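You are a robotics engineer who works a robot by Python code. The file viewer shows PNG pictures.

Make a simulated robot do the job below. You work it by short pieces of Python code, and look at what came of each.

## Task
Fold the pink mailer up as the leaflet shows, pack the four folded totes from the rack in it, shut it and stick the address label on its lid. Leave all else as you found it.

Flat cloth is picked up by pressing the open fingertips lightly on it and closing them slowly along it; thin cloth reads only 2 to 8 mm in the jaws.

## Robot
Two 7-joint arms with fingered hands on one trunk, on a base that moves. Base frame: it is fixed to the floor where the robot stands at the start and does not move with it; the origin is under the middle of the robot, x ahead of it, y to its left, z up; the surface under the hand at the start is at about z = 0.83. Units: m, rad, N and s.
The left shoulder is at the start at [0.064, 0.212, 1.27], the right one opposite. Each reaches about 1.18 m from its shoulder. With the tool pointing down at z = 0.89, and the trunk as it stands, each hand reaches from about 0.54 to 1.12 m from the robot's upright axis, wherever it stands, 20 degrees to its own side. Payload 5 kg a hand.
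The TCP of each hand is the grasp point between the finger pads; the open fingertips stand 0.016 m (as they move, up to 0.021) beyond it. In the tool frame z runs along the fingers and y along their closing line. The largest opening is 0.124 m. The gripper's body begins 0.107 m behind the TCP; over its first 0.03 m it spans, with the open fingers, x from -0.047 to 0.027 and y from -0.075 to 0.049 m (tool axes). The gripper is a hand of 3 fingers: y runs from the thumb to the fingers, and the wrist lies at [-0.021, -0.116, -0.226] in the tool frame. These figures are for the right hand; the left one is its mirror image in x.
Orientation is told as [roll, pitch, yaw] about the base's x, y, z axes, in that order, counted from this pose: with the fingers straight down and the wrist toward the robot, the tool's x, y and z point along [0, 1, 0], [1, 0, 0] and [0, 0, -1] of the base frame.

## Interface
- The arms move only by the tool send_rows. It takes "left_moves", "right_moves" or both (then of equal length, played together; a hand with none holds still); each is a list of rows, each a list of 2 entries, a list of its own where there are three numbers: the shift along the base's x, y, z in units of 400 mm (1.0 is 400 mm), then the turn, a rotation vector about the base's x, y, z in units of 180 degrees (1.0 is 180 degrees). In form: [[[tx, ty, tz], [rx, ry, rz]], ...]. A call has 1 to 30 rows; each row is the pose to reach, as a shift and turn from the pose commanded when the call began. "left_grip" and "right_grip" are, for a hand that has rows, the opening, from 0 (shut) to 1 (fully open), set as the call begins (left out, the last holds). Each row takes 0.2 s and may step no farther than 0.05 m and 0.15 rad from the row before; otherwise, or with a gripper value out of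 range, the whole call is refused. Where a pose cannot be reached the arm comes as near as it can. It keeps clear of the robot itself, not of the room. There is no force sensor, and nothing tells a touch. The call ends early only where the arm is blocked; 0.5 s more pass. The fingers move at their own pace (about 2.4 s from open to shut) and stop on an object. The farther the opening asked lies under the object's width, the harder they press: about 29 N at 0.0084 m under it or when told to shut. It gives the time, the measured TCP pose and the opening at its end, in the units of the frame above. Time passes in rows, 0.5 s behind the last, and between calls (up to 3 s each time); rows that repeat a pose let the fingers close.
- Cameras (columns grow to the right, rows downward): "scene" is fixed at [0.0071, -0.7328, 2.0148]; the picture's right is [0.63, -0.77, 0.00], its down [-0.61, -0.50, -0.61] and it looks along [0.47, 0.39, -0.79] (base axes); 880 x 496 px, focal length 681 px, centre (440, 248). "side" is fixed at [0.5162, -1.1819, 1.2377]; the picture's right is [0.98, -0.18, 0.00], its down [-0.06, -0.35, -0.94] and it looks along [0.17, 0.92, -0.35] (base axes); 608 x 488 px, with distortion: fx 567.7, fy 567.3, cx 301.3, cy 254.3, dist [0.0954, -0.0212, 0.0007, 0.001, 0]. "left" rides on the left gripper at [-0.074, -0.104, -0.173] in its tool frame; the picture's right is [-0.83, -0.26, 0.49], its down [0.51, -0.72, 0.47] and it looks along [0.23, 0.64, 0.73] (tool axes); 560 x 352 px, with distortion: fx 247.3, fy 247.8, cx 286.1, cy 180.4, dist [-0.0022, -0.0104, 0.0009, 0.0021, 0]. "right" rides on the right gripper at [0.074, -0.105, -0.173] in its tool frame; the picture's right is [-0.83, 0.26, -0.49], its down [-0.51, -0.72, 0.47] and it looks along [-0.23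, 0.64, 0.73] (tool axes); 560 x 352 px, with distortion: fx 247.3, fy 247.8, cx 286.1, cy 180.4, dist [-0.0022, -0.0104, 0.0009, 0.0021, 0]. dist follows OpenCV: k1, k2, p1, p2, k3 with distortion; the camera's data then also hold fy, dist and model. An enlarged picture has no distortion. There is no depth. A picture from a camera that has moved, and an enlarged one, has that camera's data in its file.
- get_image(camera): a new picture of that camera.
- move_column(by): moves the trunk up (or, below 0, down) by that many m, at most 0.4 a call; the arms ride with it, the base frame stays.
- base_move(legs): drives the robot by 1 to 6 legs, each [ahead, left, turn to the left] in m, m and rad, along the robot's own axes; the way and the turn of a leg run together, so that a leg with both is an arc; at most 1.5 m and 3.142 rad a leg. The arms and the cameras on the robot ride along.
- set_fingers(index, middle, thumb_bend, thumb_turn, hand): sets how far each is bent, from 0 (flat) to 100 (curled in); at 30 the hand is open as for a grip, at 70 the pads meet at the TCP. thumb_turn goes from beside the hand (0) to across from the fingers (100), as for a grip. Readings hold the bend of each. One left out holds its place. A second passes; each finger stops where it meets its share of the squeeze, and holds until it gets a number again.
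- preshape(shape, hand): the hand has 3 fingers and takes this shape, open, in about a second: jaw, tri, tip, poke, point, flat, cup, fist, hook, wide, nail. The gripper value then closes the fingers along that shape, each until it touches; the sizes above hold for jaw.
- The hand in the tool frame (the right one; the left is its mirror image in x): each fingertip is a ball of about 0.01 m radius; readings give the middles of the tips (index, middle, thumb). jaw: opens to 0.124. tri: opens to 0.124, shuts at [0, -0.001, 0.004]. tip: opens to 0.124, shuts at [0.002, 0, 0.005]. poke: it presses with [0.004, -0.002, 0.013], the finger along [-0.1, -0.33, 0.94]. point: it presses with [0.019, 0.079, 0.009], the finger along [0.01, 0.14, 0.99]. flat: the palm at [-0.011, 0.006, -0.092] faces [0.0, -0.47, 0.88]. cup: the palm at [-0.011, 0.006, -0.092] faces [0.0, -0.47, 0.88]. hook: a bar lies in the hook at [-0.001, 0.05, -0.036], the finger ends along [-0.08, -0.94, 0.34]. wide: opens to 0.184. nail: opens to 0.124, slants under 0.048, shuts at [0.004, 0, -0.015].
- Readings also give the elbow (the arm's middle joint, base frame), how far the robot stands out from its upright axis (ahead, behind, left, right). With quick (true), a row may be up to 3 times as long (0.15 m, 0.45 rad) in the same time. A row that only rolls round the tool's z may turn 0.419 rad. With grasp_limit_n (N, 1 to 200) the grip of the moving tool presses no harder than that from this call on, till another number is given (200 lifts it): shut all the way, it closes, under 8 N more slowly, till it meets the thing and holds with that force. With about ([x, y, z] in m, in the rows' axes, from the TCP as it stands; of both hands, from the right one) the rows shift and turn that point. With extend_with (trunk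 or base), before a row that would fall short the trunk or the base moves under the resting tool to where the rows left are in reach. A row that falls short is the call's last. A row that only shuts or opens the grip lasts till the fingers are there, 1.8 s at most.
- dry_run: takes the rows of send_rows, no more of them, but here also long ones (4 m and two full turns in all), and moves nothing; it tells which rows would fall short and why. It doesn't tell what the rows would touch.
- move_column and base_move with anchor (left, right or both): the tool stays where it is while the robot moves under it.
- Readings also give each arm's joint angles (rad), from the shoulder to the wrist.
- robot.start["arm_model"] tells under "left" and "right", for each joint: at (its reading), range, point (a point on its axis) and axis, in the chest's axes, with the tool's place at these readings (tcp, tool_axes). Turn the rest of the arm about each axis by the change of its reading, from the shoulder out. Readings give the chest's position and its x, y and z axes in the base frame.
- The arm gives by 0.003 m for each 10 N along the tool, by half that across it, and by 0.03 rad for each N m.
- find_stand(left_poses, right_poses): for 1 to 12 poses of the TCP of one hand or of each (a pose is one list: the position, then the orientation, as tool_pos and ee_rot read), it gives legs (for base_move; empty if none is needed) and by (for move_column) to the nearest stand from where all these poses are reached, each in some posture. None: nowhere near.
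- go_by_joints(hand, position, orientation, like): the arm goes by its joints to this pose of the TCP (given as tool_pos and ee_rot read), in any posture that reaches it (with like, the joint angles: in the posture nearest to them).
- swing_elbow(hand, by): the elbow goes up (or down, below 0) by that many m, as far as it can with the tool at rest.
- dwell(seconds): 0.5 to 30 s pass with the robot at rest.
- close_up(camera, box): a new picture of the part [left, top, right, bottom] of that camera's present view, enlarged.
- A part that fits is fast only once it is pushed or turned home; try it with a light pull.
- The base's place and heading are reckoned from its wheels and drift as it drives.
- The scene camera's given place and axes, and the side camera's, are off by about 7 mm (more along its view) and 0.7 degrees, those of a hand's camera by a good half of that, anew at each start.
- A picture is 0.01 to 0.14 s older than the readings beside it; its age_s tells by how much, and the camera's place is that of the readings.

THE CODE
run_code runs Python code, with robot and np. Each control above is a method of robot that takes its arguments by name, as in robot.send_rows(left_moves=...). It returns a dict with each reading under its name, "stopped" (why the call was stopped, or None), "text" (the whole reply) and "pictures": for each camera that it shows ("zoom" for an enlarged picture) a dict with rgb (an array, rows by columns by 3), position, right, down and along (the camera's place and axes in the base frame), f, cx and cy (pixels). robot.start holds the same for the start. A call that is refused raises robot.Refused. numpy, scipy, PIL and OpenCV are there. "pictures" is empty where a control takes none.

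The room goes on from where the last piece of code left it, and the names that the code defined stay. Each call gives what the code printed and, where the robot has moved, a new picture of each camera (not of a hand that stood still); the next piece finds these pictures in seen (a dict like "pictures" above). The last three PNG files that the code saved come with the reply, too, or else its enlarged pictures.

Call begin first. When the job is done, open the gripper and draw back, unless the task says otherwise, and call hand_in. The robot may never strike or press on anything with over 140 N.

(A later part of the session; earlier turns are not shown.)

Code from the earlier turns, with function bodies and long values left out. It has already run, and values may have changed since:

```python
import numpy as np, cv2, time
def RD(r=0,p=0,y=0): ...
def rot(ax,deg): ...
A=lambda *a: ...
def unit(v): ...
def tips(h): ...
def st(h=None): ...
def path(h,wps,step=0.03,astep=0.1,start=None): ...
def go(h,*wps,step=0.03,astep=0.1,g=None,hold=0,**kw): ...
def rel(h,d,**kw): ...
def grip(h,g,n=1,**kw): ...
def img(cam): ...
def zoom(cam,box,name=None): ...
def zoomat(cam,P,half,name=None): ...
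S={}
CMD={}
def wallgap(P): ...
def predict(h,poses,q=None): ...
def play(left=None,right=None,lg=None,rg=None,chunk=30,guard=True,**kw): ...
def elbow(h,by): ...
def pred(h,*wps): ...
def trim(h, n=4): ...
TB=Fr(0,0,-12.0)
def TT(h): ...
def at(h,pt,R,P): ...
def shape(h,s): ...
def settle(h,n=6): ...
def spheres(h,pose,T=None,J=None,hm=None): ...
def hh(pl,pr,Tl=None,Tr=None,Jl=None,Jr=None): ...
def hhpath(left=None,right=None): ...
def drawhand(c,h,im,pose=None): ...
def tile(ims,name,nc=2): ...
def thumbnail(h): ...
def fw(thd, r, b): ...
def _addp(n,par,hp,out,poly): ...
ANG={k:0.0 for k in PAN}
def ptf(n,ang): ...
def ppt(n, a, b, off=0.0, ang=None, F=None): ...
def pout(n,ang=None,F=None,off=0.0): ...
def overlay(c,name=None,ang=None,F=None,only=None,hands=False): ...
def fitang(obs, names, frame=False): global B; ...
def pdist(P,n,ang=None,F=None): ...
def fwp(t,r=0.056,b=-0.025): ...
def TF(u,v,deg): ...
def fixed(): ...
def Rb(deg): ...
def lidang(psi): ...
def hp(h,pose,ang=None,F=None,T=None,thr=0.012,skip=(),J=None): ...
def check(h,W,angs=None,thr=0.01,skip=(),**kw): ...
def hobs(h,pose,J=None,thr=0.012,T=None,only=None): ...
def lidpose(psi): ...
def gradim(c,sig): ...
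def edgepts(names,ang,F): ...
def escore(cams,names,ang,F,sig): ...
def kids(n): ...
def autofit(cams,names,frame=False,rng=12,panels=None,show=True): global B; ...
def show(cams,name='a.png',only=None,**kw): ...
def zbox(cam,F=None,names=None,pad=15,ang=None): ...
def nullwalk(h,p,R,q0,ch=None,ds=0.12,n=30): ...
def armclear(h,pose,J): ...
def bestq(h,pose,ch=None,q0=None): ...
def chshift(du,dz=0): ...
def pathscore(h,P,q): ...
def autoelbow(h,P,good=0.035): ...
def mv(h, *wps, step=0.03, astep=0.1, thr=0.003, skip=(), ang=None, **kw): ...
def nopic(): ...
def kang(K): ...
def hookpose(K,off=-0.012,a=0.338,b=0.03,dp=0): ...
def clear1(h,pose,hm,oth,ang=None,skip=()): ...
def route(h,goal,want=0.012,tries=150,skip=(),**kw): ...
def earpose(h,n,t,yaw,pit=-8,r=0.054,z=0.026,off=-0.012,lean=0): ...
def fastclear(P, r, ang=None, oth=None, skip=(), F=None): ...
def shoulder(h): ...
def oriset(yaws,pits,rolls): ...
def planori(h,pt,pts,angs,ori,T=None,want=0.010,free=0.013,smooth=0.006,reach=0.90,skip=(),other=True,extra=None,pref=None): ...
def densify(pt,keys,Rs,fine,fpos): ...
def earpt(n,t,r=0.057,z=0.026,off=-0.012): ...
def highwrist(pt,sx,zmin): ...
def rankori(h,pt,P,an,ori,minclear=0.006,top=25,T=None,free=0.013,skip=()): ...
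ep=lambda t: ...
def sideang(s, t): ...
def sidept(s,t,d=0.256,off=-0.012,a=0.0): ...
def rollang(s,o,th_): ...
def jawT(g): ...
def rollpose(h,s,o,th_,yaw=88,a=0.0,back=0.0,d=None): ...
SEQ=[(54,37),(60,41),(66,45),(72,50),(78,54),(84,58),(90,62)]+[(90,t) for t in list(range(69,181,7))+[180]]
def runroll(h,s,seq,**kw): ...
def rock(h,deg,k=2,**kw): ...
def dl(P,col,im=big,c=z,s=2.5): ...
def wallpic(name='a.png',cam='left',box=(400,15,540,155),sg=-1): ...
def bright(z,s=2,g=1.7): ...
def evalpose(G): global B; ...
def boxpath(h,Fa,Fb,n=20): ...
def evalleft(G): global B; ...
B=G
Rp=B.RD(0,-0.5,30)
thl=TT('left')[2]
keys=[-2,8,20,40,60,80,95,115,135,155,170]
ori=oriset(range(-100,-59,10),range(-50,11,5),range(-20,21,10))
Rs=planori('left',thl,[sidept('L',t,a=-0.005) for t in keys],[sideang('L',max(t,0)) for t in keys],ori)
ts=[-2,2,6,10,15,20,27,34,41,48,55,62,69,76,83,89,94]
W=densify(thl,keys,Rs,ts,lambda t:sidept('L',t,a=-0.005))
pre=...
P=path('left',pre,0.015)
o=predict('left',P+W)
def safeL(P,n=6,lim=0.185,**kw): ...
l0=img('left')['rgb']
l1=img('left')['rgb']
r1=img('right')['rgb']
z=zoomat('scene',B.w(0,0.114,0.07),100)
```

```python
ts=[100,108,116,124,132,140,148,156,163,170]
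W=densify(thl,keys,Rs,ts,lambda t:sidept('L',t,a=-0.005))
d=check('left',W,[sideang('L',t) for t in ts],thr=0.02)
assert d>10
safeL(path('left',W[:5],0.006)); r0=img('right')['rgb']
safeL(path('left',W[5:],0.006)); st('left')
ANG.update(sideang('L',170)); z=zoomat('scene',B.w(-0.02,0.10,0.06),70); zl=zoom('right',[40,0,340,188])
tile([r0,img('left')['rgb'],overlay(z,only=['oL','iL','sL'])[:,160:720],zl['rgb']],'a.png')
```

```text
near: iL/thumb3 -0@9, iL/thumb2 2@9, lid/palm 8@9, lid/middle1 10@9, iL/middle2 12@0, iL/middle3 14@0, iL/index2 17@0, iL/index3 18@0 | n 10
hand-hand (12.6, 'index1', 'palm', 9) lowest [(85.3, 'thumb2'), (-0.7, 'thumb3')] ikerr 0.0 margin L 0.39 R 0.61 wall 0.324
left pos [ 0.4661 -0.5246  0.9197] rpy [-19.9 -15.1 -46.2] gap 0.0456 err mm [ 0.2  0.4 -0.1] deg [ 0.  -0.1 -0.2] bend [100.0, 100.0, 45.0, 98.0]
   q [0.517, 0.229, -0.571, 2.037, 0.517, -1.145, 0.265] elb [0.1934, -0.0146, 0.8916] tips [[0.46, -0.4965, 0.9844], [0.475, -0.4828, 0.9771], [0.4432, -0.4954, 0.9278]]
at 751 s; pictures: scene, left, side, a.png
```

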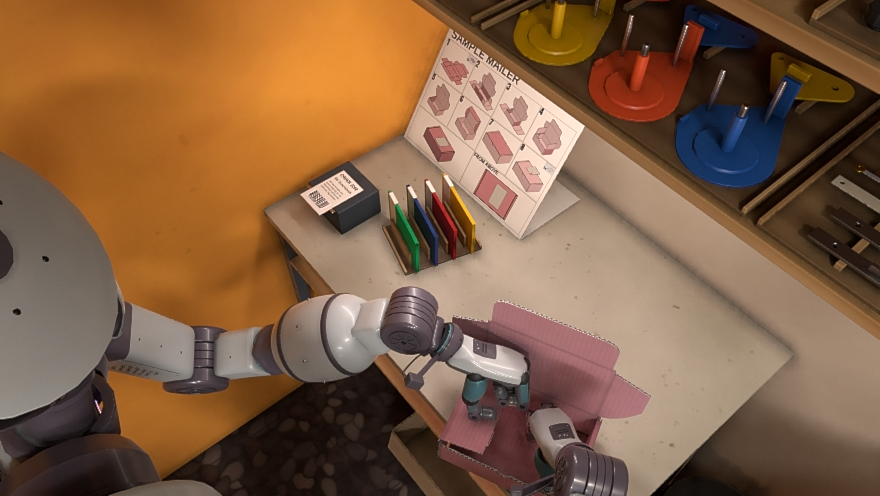

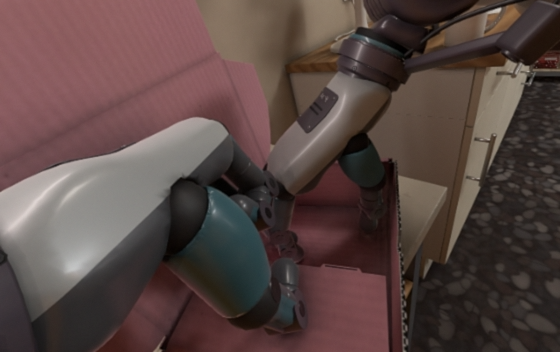

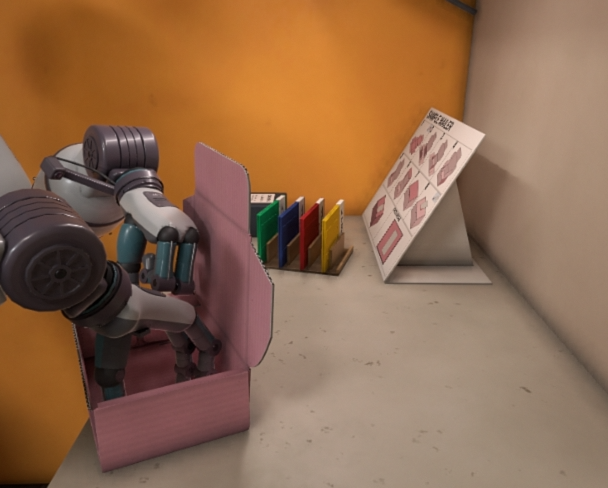

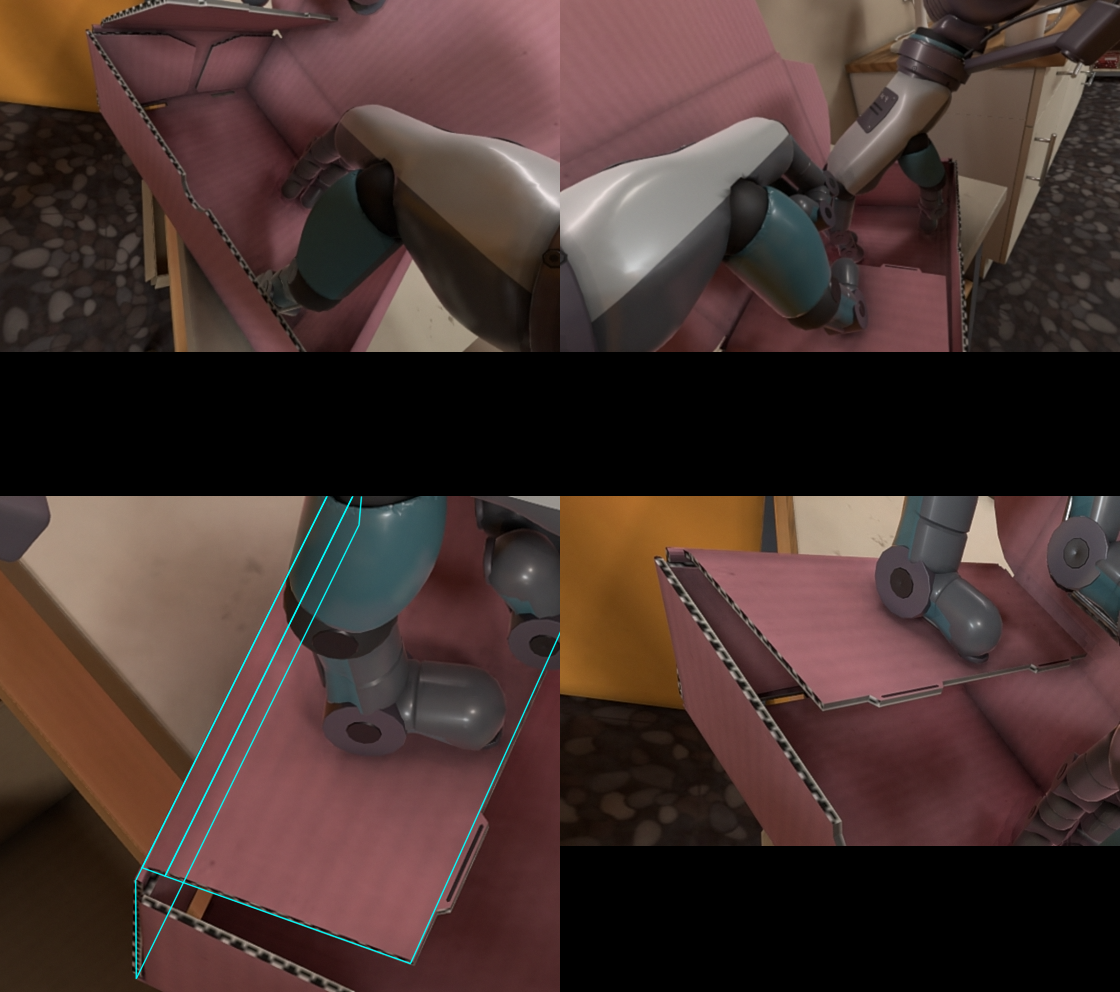

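```python
safeL(path('left',W[::-1],0.01)); R_=CMD['left'][1]
safeL(path('left',[at('left',thl,R_,B.w(0,0.15,0.133)),at('left',thl,R_,B.w(0,0.18,0.122)),at('left',thl,R_,B.w(0,0.21,0.114))],0.012))
ANG.update(oL=54,sL=37,iL=0,eFL=84,eKL=86)
s0=rollpose('left','L',54,37,back=0.03)[0]
print(B.l(s0[0]),B.l(CMD['left'][0]))
for po in[(B.w(0.0,0.215,0.175),B.RD(0,-50,-88)),(B.w(0.0,0.23,0.16),B.RD(0,-45,-88)),(B.w(0.02,0.25,0.14),B.RD(0,-45,-88))]:
    b=bestq('left',po); print(np.round(b[1:4],2) if b else None,hp('left',po,T=jawT(1.0)*A(-1,1,1),thr=0.03))
cams=[zoomat('scene',B.w(0,0.14,0.06),90),dict(img('right')),dict(img('left'))]
autofit(cams,['oL','iL'],rng=15); show([cams[0],cams[1]],only=['oL','sL','iL']); st('left')
```

```text
left elbow [0.2088, 0.0864, 0.9212] wall 0.214 None
[-0.005   0.2285  0.0898] [0.0019 0.173  0.1064]
[0.09 0.21 0.01] []
[0.18 0.21 0.21] []
[0.24 0.19 0.  ] []
{'oL': 49.0, 'iL': 4.0} Fr(0.4602,-0.5484,14.00) uv [ 0.5641 -0.4407]
left pos [ 0.4192 -0.3809  0.9351] rpy [ -9.5 -15.2 -73.7] gap 0.0456 err mm [-0.9 -0.9 -0.8] deg [-0.  -0.5 -0.1] bend [100.0, 100.0, 45.0, 98.0]
   q [0.447, 0.499, -0.422, 2.206, 1.005, -1.237, -0.229] elb [0.1914, 0.1176, 0.9287] tips [[0.4144, -0.3561, 1.0013], [0.4347, -0.3488, 0.9962], [0.4088, -0.3455, 0.9433]]
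at 758 s; pictures: scene, left, side, a.png
```

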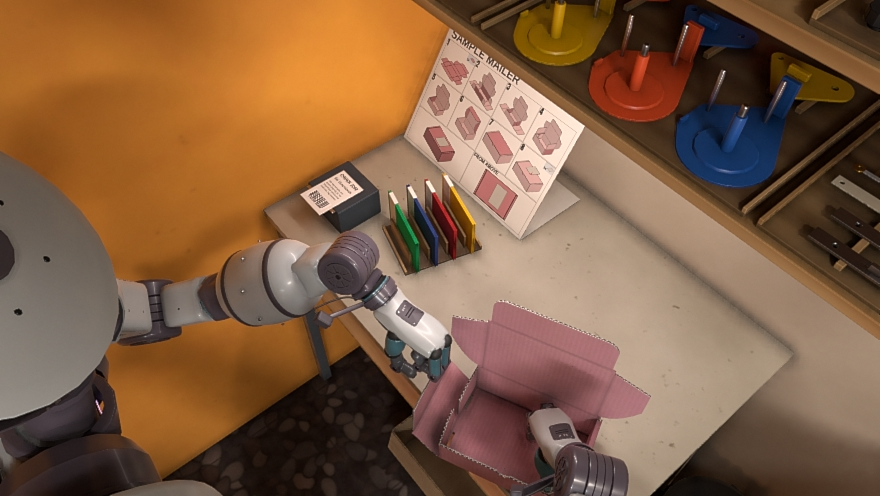

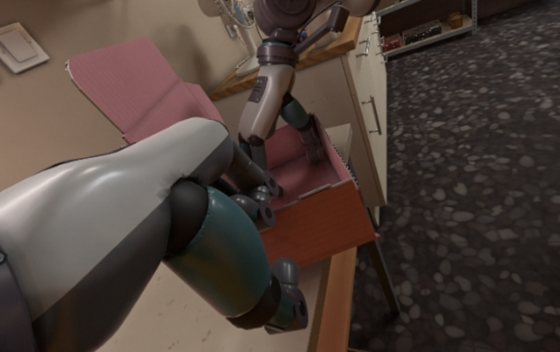

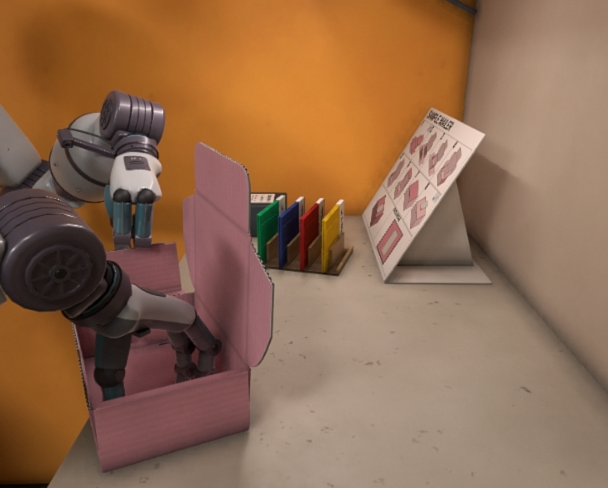

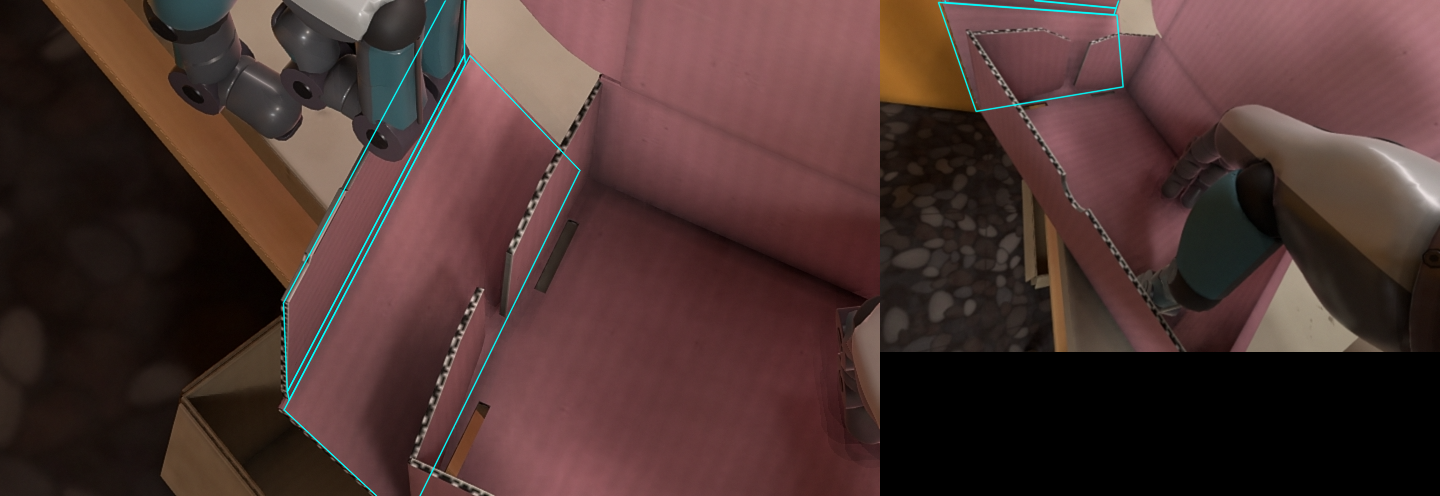

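```python
po=(B.w(-0.005,0.255,0.08),B.RD(0,-58,-88)); b=bestq('left',po); print(np.round(b[1:4],2),hp('left',po,T=jawT(1.0)*A(-1,1,1),thr=0.04),hobs('left',po,T=jawT(1.0)*A(-1,1,1),thr=0.03))
P=path('left',[(B.w(0,0.205,0.098),B.RD(-5,-30,-88)),po],0.02,0.08); check('left',P,thr=0.02)
safeL(P,n=4)
shape('left','jaw'); grip('left',0.56,n=3); settle('left'); trim('left',2)
SEQL=[(49,41),(54,42),(60,44),(66,47),(72,50),(78,54),(84,58),(90,62)]+SEQ[7:]
for o,t in SEQL[::2]:
    p,g,an,T=rollpose('left','L',o,t,a=0.0)
    print(o,t,'g %.2f'%g,B.l(p[0]).round(3),[x for x in hp('left',p,an,T=T,thr=0.006) if x[1] not in('index3','middle3')],hobs('left',p,T=T),hh(p,CMD['right'],T,None))
W=[rollpose('left','L',o,t)[0] for o,t in SEQL]; s0=rollpose('left','L',49,41,back=0.02)[0]
pred('left',s0,*W)
```

```text
[0.41 0.12 0.27] [('iL', 'index3', 35.2), ('iL', 'middle3', 36.1)] []
 near: iL/middle1 -2@0, iL/middle2 -1@0, iL/index1 7@0, iL/index2 8@0 | n 11
hand-hand (166.4, 'index1', 'palm', 0) lowest [(30.7, 'thumb2'), (-1.1, 'thumb3')] ikerr 0.0 margin L 0.27 R 0.61 wall 0.141
Traceback (most recent call last):
  File "code145", line 4, in <module>
    safeL(P,n=4)
    ~~~~~^^^^^^^
  File "code142", line 4, in safeL
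    play(left=P[i:i+n],**kw); kw.pop('lg',None)
    ~~~~^^^^^^^^^^^^^^^^^^^^
Halt: left elbow would come to 0.152 of the wall
at 758 s; pictures: none, as the robot has not moved
```

```python
elbow('left',-0.025); pred('left',(B.w(0,0.205,0.098),B.RD(-5,-30,-88)),po)
safeL(P,n=3,lim=0.2)
shape('left','jaw'); grip('left',0.56,n=3); settle('left'); trim('left',2)
cams=[zoomat('scene',B.w(0,0.14,0.06),90),dict(img('right')),dict(img('left'))]
autofit(cams,['oL','iL'],rng=8); show([cams[0],cams[2]],only=['oL','sL','iL'])
SEQL=[(49,41),(54,42),(60,44),(66,47),(72,50),(78,54),(84,58),(90,62)]+SEQ[7:]
for o,t in SEQL[::2]:
    p,g,an,T=rollpose('left','L',o,t,a=0.0)
    print(o,t,'g %.2f'%g,B.l(p[0]).round(3),[x for x in hp('left',p,an,T=T,thr=0.006) if x[1] not in('index3','middle3')],hobs('left',p,T=T),hh(p,CMD['right'],T,None))
W=[rollpose('left','L',o,t)[0] for o,t in SEQL]; s0=rollpose('left','L',49,41,back=0.02)[0]
pred('left',s0,*W)
```

```text
left elbow [0.1628, 0.083, 0.9053] wall 0.227 None
left max err 0.0000 min margin 0.27 min wall 0.196 min table 0.233 q [-0.11  0.32  0.    2.11  1.87 -0.86 -1.47] elb [-0.062  0.12   0.906]
left elbow [0.0093, 0.0964, 0.8909] wall 0.247 None
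left bend [48.0, 48.0, 48.0, 100.0] tips [[-0.0095, 0.0438, 0.0049], [0.015, 0.044, 0.0046], [0.0002, -0.0452, 0.0047]]
trim left [-0.2 -0.2 -0.2] [-0.04 -0.23  0.17]
{'oL': 55.0, 'iL': -3.4} Fr(0.4602,-0.5484,14.00) uv [ 0.5641 -0.4407]
49 41 g 0.56 [-0.005  0.205  0.085] [('iL', 'middle2', 3.4)] [] (175.4, 'middle3', 'index1')
60 44 g 0.56 [-0.005  0.179  0.095] [] [] (149.0, 'index3', 'palm')
72 50 g 0.56 [-0.005  0.147  0.099] [] [] (115.6, 'middle3', 'palm')
84 58 g 0.56 [-0.005  0.116  0.093] [] [] (81.4, 'middle3', 'palm')
90 69 g 0.57 [-0.005  0.099  0.081] [('eFL', 'thumb3', 4.3), ('oL', 'thumb3', 0.8)] [] (58.5, 'middle2', 'palm')
90 83 g 0.56 [-0.005  0.095  0.072] [('eFL', 'thumb3', 4.2), ('oL', 'thumb3', 0.7)] [] (49.5, 'middle2', 'index1')
90 97 g 0.53 [-0.005  0.093  0.064] [('eFL', 'thumb3', 4.0), ('oL', 'thumb3', 0.5)] [] (41.5, 'middle2', 'index1')
90 111 g 0.47 [-0.005  0.092  0.058] [('eFL', 'thumb3', 3.8), ('oL', 'thumb3', 0.3), ('oL', 'thumb2', 4.8)] [] (36.9, 'middle2', 'index1')
90 125 g 0.42 [-0.005  0.093  0.05 ] [('eFL', 'thumb3', 3.6), ('eFL', 'thumb2', 5.8), ('oL', 'thumb3', 0.1), ('oL', 'thumb2', 1.8), ('sL', 'thumb2', 3.1)] [] (32.6, 'middle1', 'index1')
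90 139 g 0.35 [-0.005  0.096  0.043] [('eFL', 'thumb2', 3.1), ('eFL', 'thumb3', 3.4), ('oL', 'thumb2', -0.6), ('oL', 'thumb3', -0.1), ('sL', 'thumb2', 0.2), ('sL', 'thumb3', 5.1)] [] (31.4, 'middle1', 'index1')
90 153 g 0.27 [-0.005  0.101  0.037] [('eFL', 'thumb2', 2.8), ('eFL', 'thumb3', 3.3), ('oL', 'thumb2', -0.7), ('oL', 'thumb3', -0.2), ('sL', 'thumb2', 0.5)] [] (36.1, 'middle1', 'index1')
90 167 g 0.17 [-0.005  0.107  0.032] [('eFL', 'thumb3', 3.3), ('eFL', 'thumb2', 3.5), ('oL', 'thumb3', -0.2), ('oL', 'thumb2', 0.0), ('sL', 'thumb2', 2.0)] [] (44.4, 'middle1', 'index1')
90 180 g 0.08 [-0.005  0.113  0.029] [('eFL', 'thumb3', 3.3), ('eFL', 'thumb2', 5.5), ('oL', 'thumb3', -0.2), ('oL', 'thumb2', 2.0), ('sL', 'thumb2', 6.0)] [] (54.8, 'middle1', 'index1')
left max err 0.0000 min margin 0.38 min wall 0.286 min table 0.153 q [ 0.42  0.14 -0.45  2.07  0.5  -1.55 -0.39] elb [ 0.145 -0.042  0.876]
at 768 s; pictures: scene, left, side, a.png
```

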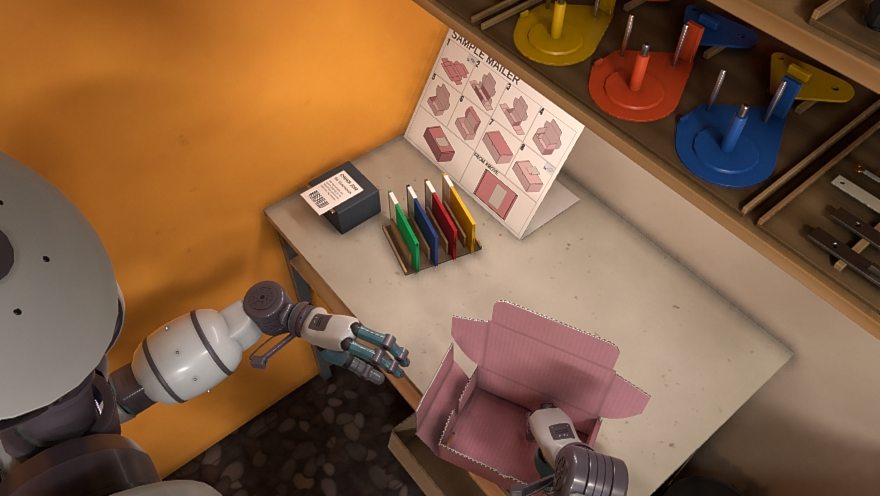

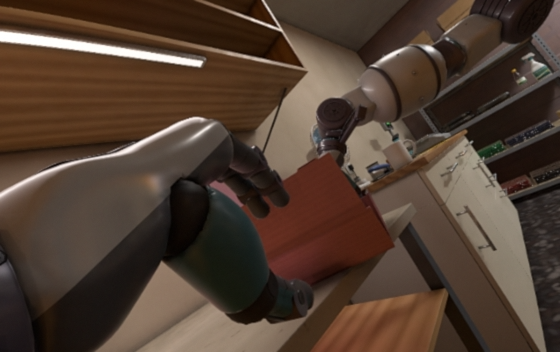

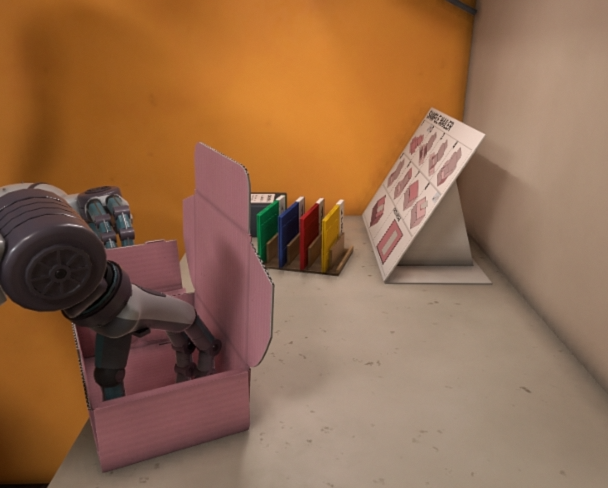

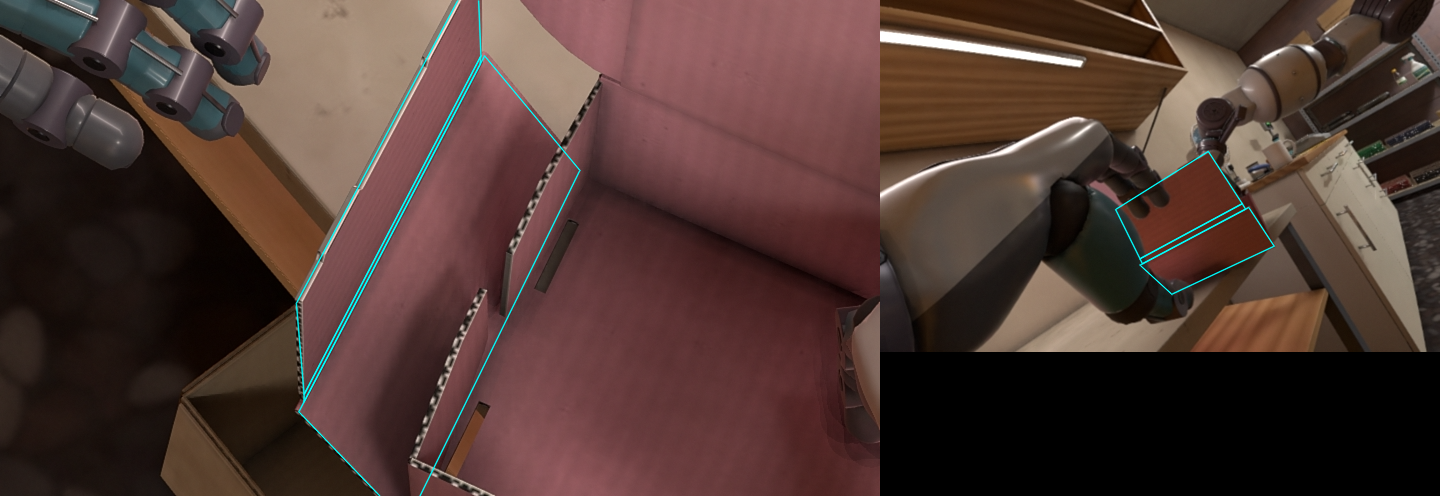

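```python
W=[rollpose('left','L',o,t)[0] for o,t in SEQ]; s0=rollpose('left','L',54,35,back=0.015)[0]
safeL(path('left',[s0],0.015))
safeL(path('left',W[:7],0.006)); r0=img('right')['rgb']
runroll('left','L',[x for x in SEQ[7:] if x[1]<=133]); st('left')
zl=zoom('right',[40,0,340,188]); z=zoomat('scene',B.w(-0.03,0.10,0.05),60); zr_=zoom('left',[180,140,480,352])
tile([r0,zl['rgb'],overlay(z,only=['oL','iL','sL'])[:,160:720],zr_['rgb']],'a.png')
```

```text
left pos [ 0.4321 -0.4572  0.8762] rpy [  0.   -5.7 -73.9] gap 0.0449 err mm [-0.2  0.7 -0.2] deg [0.2 0.1 0.1] bend [56.0, 55.0, 55.0, 100.0]
   q [0.468, 0.218, -0.515, 2.079, 0.583, -1.419, -0.305] elb [0.1717, -0.0102, 0.8866] tips [[0.4315, -0.4896, 0.8743], [0.4561, -0.4848, 0.8744], [0.4237, -0.4255, 0.8693]]
at 784 s; pictures: scene, left, side, a.png
```

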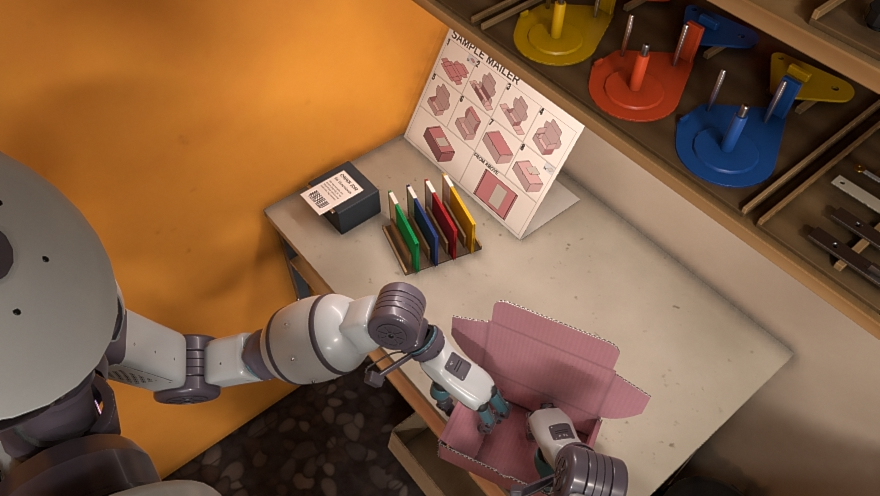

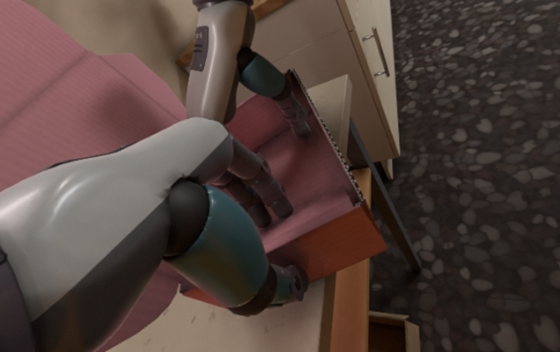

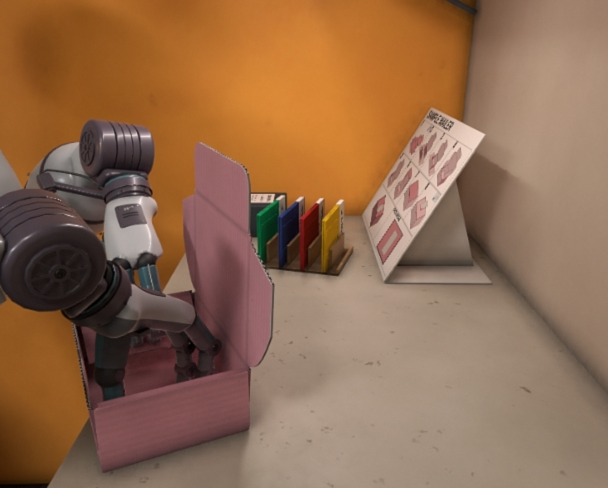

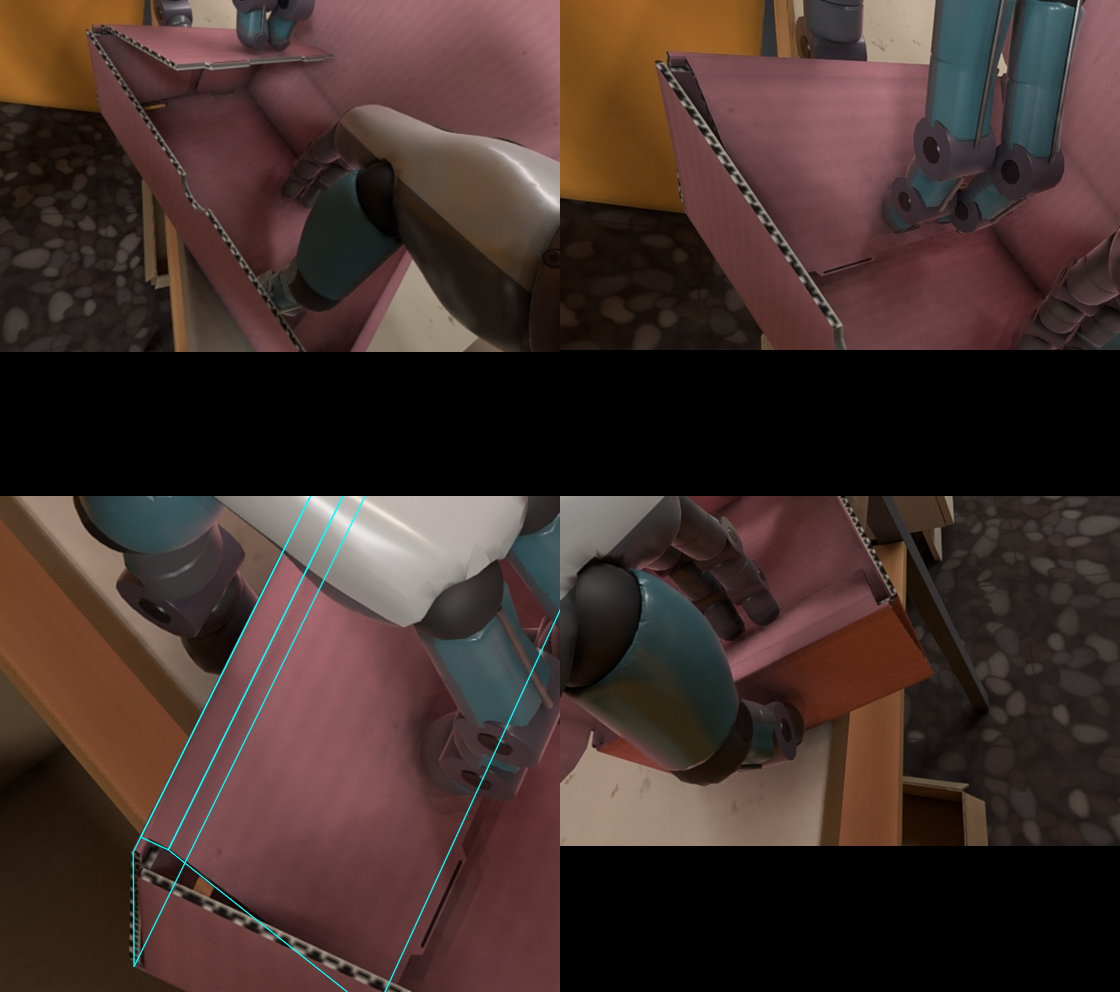

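```python
runroll('left','L',[x for x in SEQ[7:] if 133<x[1]<=160]); st('left'); print(B.l(CMD['left'][0]))
ims=[bright(zoom('right',[70,10,260,130]),1.5,1.5)]
p=CMD['left'][0]; pl=B.l(p)
go('left',(B.w(pl[0],0.110,0.0355),B.RD(0,-2,-88)),step=0.003,g=0.08,grasp_limit_n=18); print(S['left_finger_gap'],B.l(tips('left')).round(4).tolist())
go('left',(B.w(pl[0],0.1135,0.037),B.RD(0,-6,-88)),step=0.002,g=0.0,hold=4,grasp_limit_n=29); print(S['left_finger_gap'],B.l(tips('left')).round(4).tolist())
ims.append(bright(zoom('right',[70,10,260,130]),1.5,1.5)); st('left'); tile(ims,'a.png')
```

```text
left pos [ 0.4294 -0.4478  0.864 ] rpy [ -0.1   0.6 -74.1] gap 0.0323 err mm [-0.9  0.6  0.7] deg [ 0.1  0.1 -0.1] bend [65.0, 62.0, 60.0, 100.0]
   q [0.504, 0.218, -0.548, 2.053, 0.557, -1.511, -0.278] elb [0.1833, -0.0144, 0.8906] tips [[0.4258, -0.4689, 0.861], [0.4504, -0.4666, 0.8613], [0.4233, -0.4271, 0.8621]]
[-0.0048  0.1042  0.0338]
0.0244 [[-0.0134, 0.0896, 0.0321], [0.0105, 0.0882, 0.0321], [-0.0064, 0.1275, 0.0327]]
0.0127 [[-0.0136, 0.1015, 0.0341], [0.0101, 0.1008, 0.0347], [-0.0064, 0.1253, 0.0337]]
left pos [ 0.4274 -0.4393  0.8663] rpy [ -0.1  -5.7 -74. ] gap 0.0127 err mm [-0.7  0.1 -0.2] deg [ 0.3  0.1 -0. ] bend [70.0, 69.0, 67.0, 100.0]
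   q [0.435, 0.253, -0.501, 2.096, 0.602, -1.396, -0.323] elb [0.1603, 0.0084, 0.889] tips [[0.4224, -0.4531, 0.8636], [0.4456, -0.4481, 0.8642], [0.4236, -0.4284, 0.8632]]
at 790 s; pictures: scene, left, side, a.png
```

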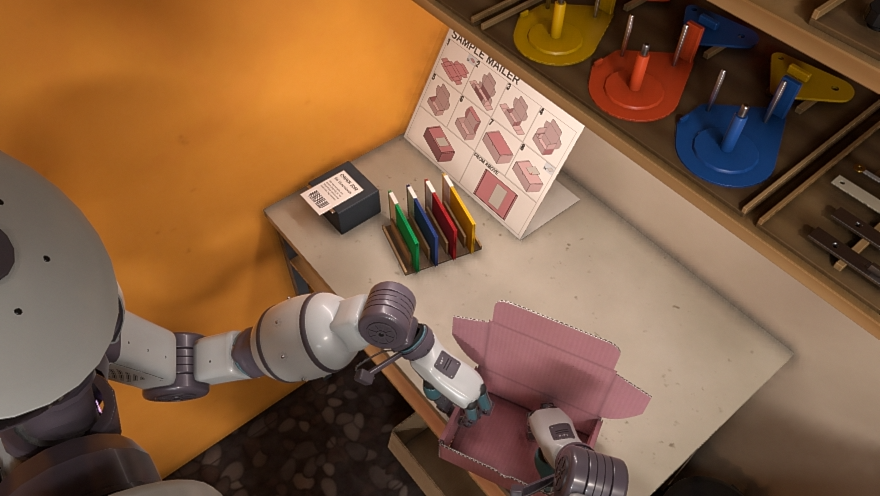

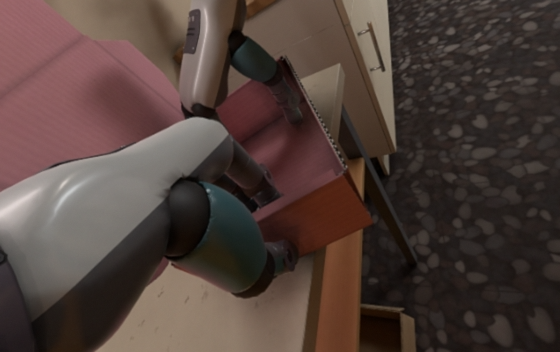

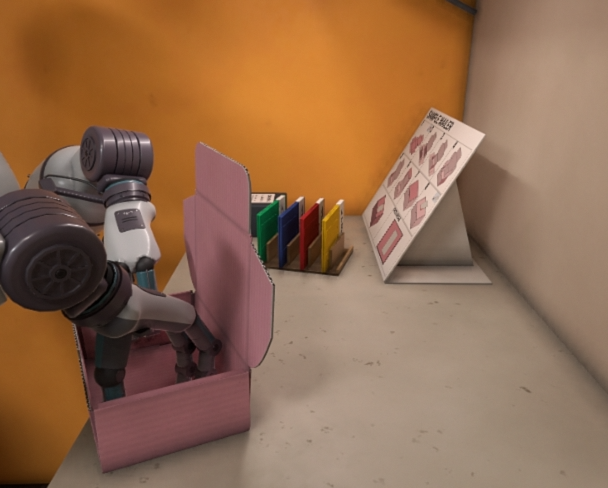

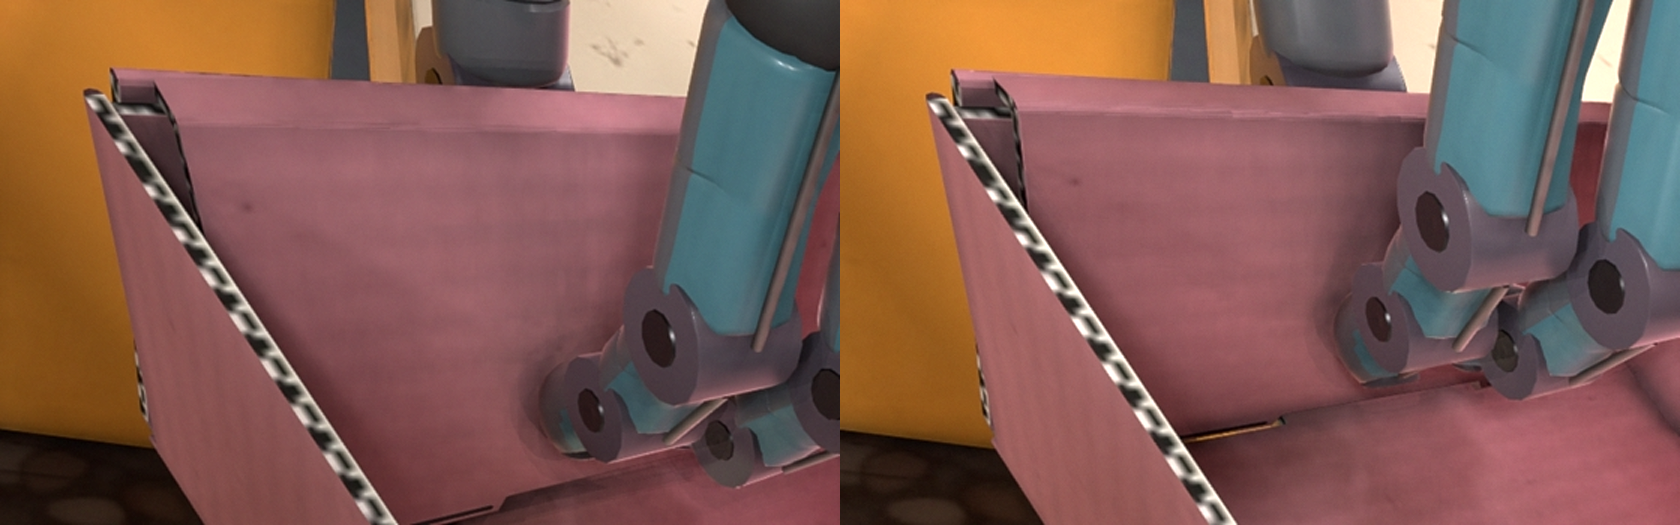

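```python
rock('left',-0.0) if False else None
p,R=CMD['left']; go('left',(p+A(0,0,-0.003),B.RD(0,1,-88)),astep=0.03,hold=3); print(S['left_finger_gap'],B.l(tips('left')).round(4).tolist())
ims=[bright(zoom('right',[130,60,250,135]),1.5,1.5)]
grip('left',0.35,5); ims.append(bright(zoom('right',[130,60,250,135]),1.5,1.5)); st('left'); tile(ims,'a.png')
```

```text
0.0115 [[-0.0099, 0.1024, 0.0316], [0.0125, 0.1006, 0.0313], [-0.0041, 0.125, 0.0332]]
left pos [ 0.4299 -0.4406  0.8637] rpy [  0.    1.1 -73.9] gap 0.0417 err mm [ 1.8 -1.2  0.2] deg [0.1 0.  0.1] bend [56.0, 56.0, 57.0, 100.0]
   q [0.497, 0.234, -0.546, 2.066, 0.557, -1.515, -0.272] elb [0.1848, -0.0091, 0.8909] tips [[0.4312, -0.4726, 0.8579], [0.4531, -0.4661, 0.8581], [0.4212, -0.4087, 0.8599]]
at 794 s; pictures: scene, left, side, a.png
```

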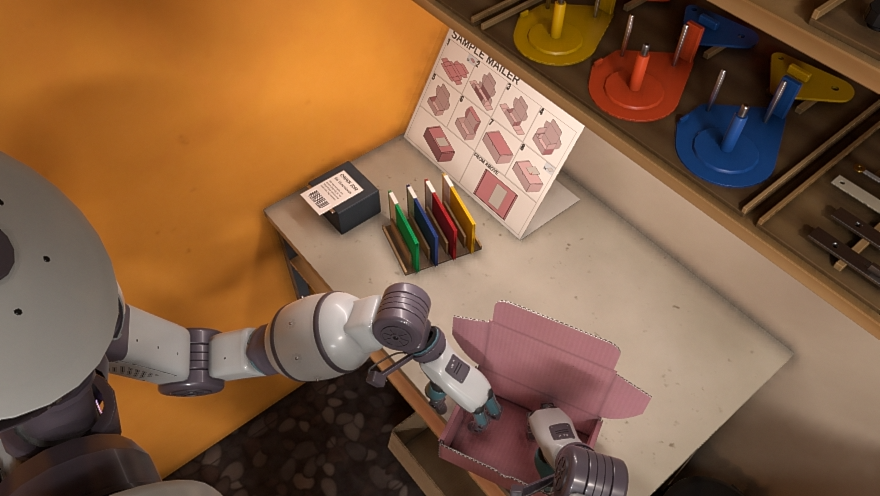

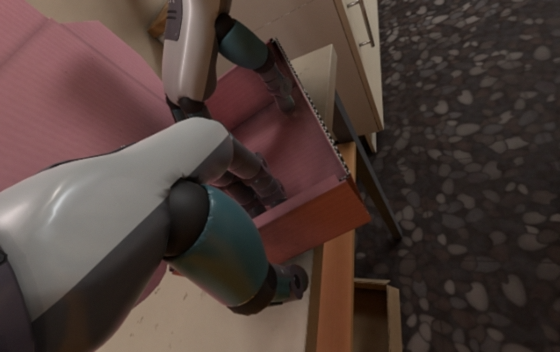

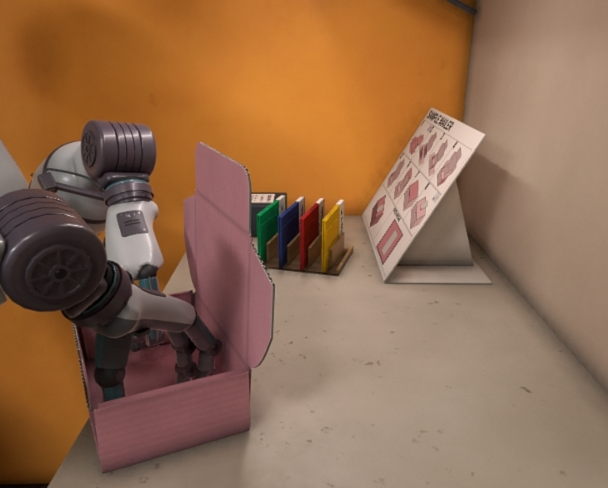

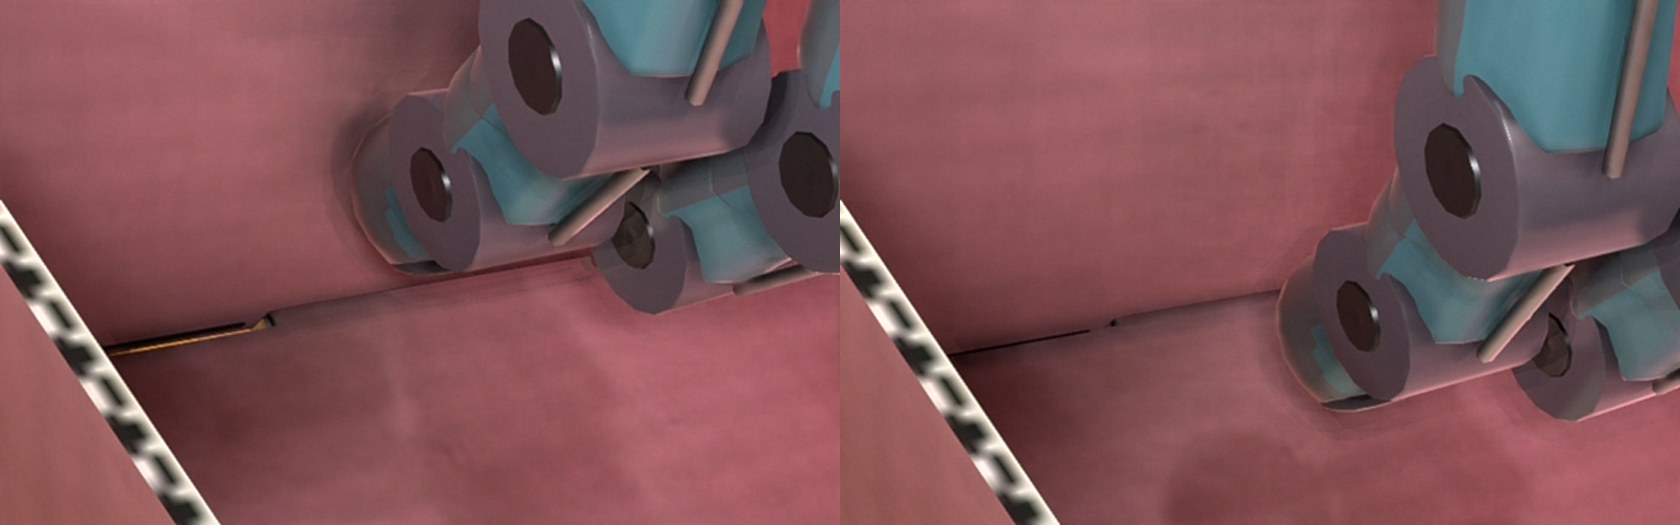

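```python
ANG.update(oL=90,sL=90,iL=90,eFL=90,eKL=90)
rel('right',(0,0,0.02),step=0.01); rel('right',(0,0,0.09),step=0.03)
def frame(z,y):
    z=unit(z); y=np.array(y,float); y=unit(y-z*(y@z)); return np.array([np.cross(y,z),y,z]).T
def tuckpose(t,lead=0,d=0.040,b=-0.082,tilt=0,ang=None):
    an={**(ang or {}),'tuck':t}; P=ppt('tuck',0.296+d,b,0,an)
    n=unit(ppt('tuck',0.296+d,b,-0.01,{**an,'tuck':t+lead})-ppt('tuck',0.296+d,b,0,{**an,'tuck':t+lead}))
    R=frame(B.R@A(0,1,0),n); R=rot(n,tilt)@R
    return at('right',A(-0.003,0,0.004),R,P)
B_keep=B
for u,v,d in[(0.66,-0.33,-12),(0.68,-0.30,-12),(0.70,-0.33,-15)]:
    B=TF(u,v,d); out=[]
    for t,l in((0,0),(50,15),(95,15)):
        p=tuckpose(t,l); b=bestq('right',p); out.append(('t%d'%t,np.round(b[1:3],2).tolist() if b else None,hp('right',p,{'tuck':t},T=jawT(0.03),thr=0.006,skip=('tuck',))))
    for nm,h,p in[('dragL','left',(B.w(B_keep.l(CMD['left'][0])),B.R@B_keep.R.T@CMD['left'][1])),('pinL','left',(B.w(-0.02,0.03,0.0135),B.RD(0,0,-40))),('pinR','right',(B.w(-0.02,-0.02,0.0135),B.RD(0,0,50))),('toteL','left',(B.w(0,0,0.06),B.RD(0,-45,0))),('toteR','right',(B.w(0,0,0.06),B.RD(0,-45,0))),('stopL','left',(B.w(0.10,0,0.04),B.RD(0,0,-90)))]:
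        b=bestq(h,p); out.append((nm,np.round(b[1:4],2).tolist() if b else None))
    print((u,v,d),out)
B=B_keep
```

```text
(0.66, -0.33, -12) [('t0', [0.91, 0.12], []), ('t50', [0.25, 0.05], []), ('t95', [0.2, 0.05], []), ('dragL', [0.54, 0.06, 0.21]), ('pinL', [0.66, 0.11, 0.26]), ('pinR', [0.71, 0.12, 1.04]), ('toteL', [0.41, 0.1, 0.41]), ('toteR', [0.53, 0.1, 1.09]), ('stopL', [0.72, 0.12, 0.26])]
(0.68, -0.3, -12) [('t0', [0.94, 0.14], []), ('t50', [0.25, 0.05], []), ('t95', [0.22, 0.05], []), ('dragL', [0.53, 0.05, 0.21]), ('pinL', [0.65, 0.1, 0.3]), ('pinR', [0.77, 0.12, 1.03]), ('toteL', [0.37, 0.1, 0.23]), ('toteR', [0.59, 0.1, 1.07]), ('stopL', [0.62, 0.11, 0.25])]
(0.7, -0.33, -15) [('t0', [0.94, 0.14], []), ('t50', [0.21, 0.05], []), ('t95', [0.2, 0.05], []), ('dragL', [0.66, 0.06, 0.19]), ('pinL', [0.56, 0.09, 0.35]), ('pinR', [0.8, 0.12, 1.03]), ('toteL', [0.47, 0.09, 0.24]), ('toteR', [0.61, 0.09, 1.08]), ('stopL', [0.74, 0.13, 0.29])]
at 796 s; pictures: scene, right, side
```

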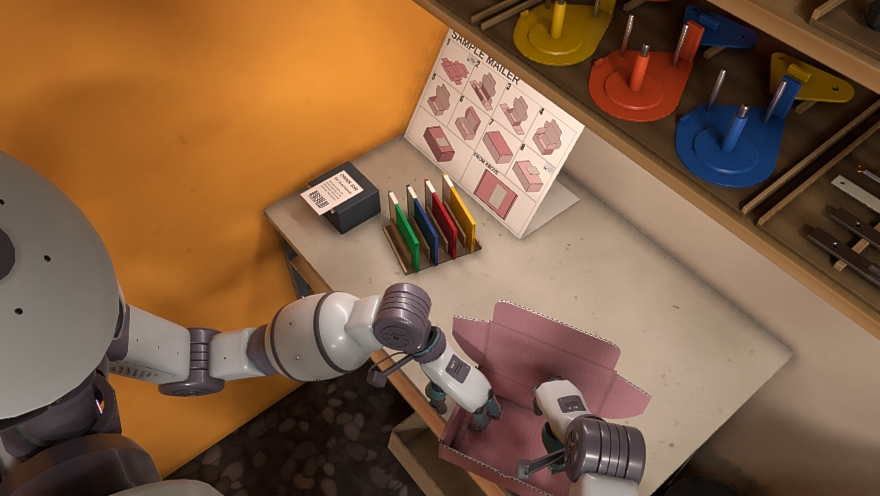

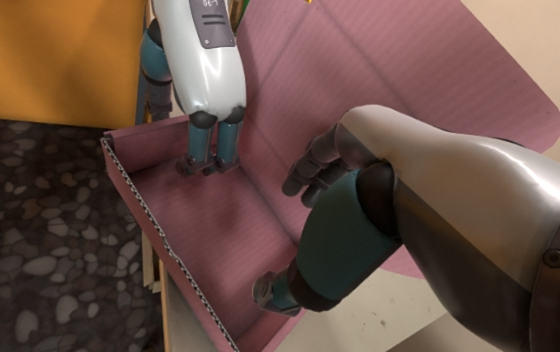

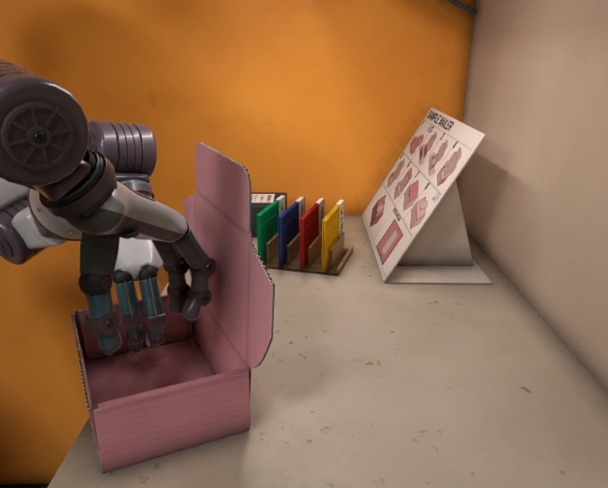

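```python
safeL(path('left',[CMD['left'][0]+A(0,0,0.07)],0.02))
pw=(TB.w(0.54,-0.15,0.12),RD(0,-5,-55)); print(bestq('left',pw)[1:4]); P=path('left',[pw],0.025); check('left',P,thr=0.02); safeL(P,n=3,lim=0.2)
grip('right',0.35,n=2)
Rw=B.RD(0,0,88); mv('right',(B.w(-0.005,-0.1145,0.11),Rw)); mv('right',(B.w(-0.005,-0.1145,0.036),Rw),step=0.02)
grip('right',0.0,n=6,grasp_limit_n=12); print(S['right_finger_gap'],B.l(tips('right')).round(4).tolist())
G=TF(0.66,-0.33,-14)
for F_ in boxpath('right',B,G,5): print(F_,hp('left',CMD['left'],None,F_,thr=0.03))
W=[(F_.w(B.l(CMD['right'][0])),F_.R@B.R.T@CMD['right'][1]) for F_ in boxpath('right',B,G,26)[1:]]
hhpath(right=W)
```

```text
(0.23469940034553005, 0.19419999999999998, 0.2283710468440373)
 near: wL/middle1 -10@4, wL/middle2 -8@4, wL/middle3 -2@4, wL/index1 1@5, wL/index2 2@5, wL/index3 9@4, wL/palm 12@3, lid/middle1 12@2, lid/middle2 13@2, sL/middle3 16@0, iL/middle3 16@0, sL/index3 16@0, iL/index3 16@0, oL/index3 17@1, oL/middle3 18@1, eKL/middle3 19@0 | n 8
hand-hand (63.1, 'middle1', 'index2', 0) lowest [(90.1, 'index3'), (108.0, 'index3')] ikerr 0.0 margin L 0.23 R 0.49 wall 0.206
0.0073 [[-0.0128, -0.1033, 0.0314], [0.0116, -0.1019, 0.0318], [-0.0056, -0.1271, 0.0331]]
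Fr(0.4602,-0.5484,14.00) []
Fr(0.4894,-0.5237,7.00) []
Fr(0.5187,-0.5008,0.00) []
Fr(0.5480,-0.4796,-7.00) []
Fr(0.5770,-0.4600,-14.00) []
hand-hand (211.0, 'index1', 'index1', 24) lowest [(102.2, 'thumb3'), (20.9, 'index3')] ikerr 0.0 margin L 0.23 R 0.46 wall 0.201
at 809 s; pictures: scene, right, left, side
```

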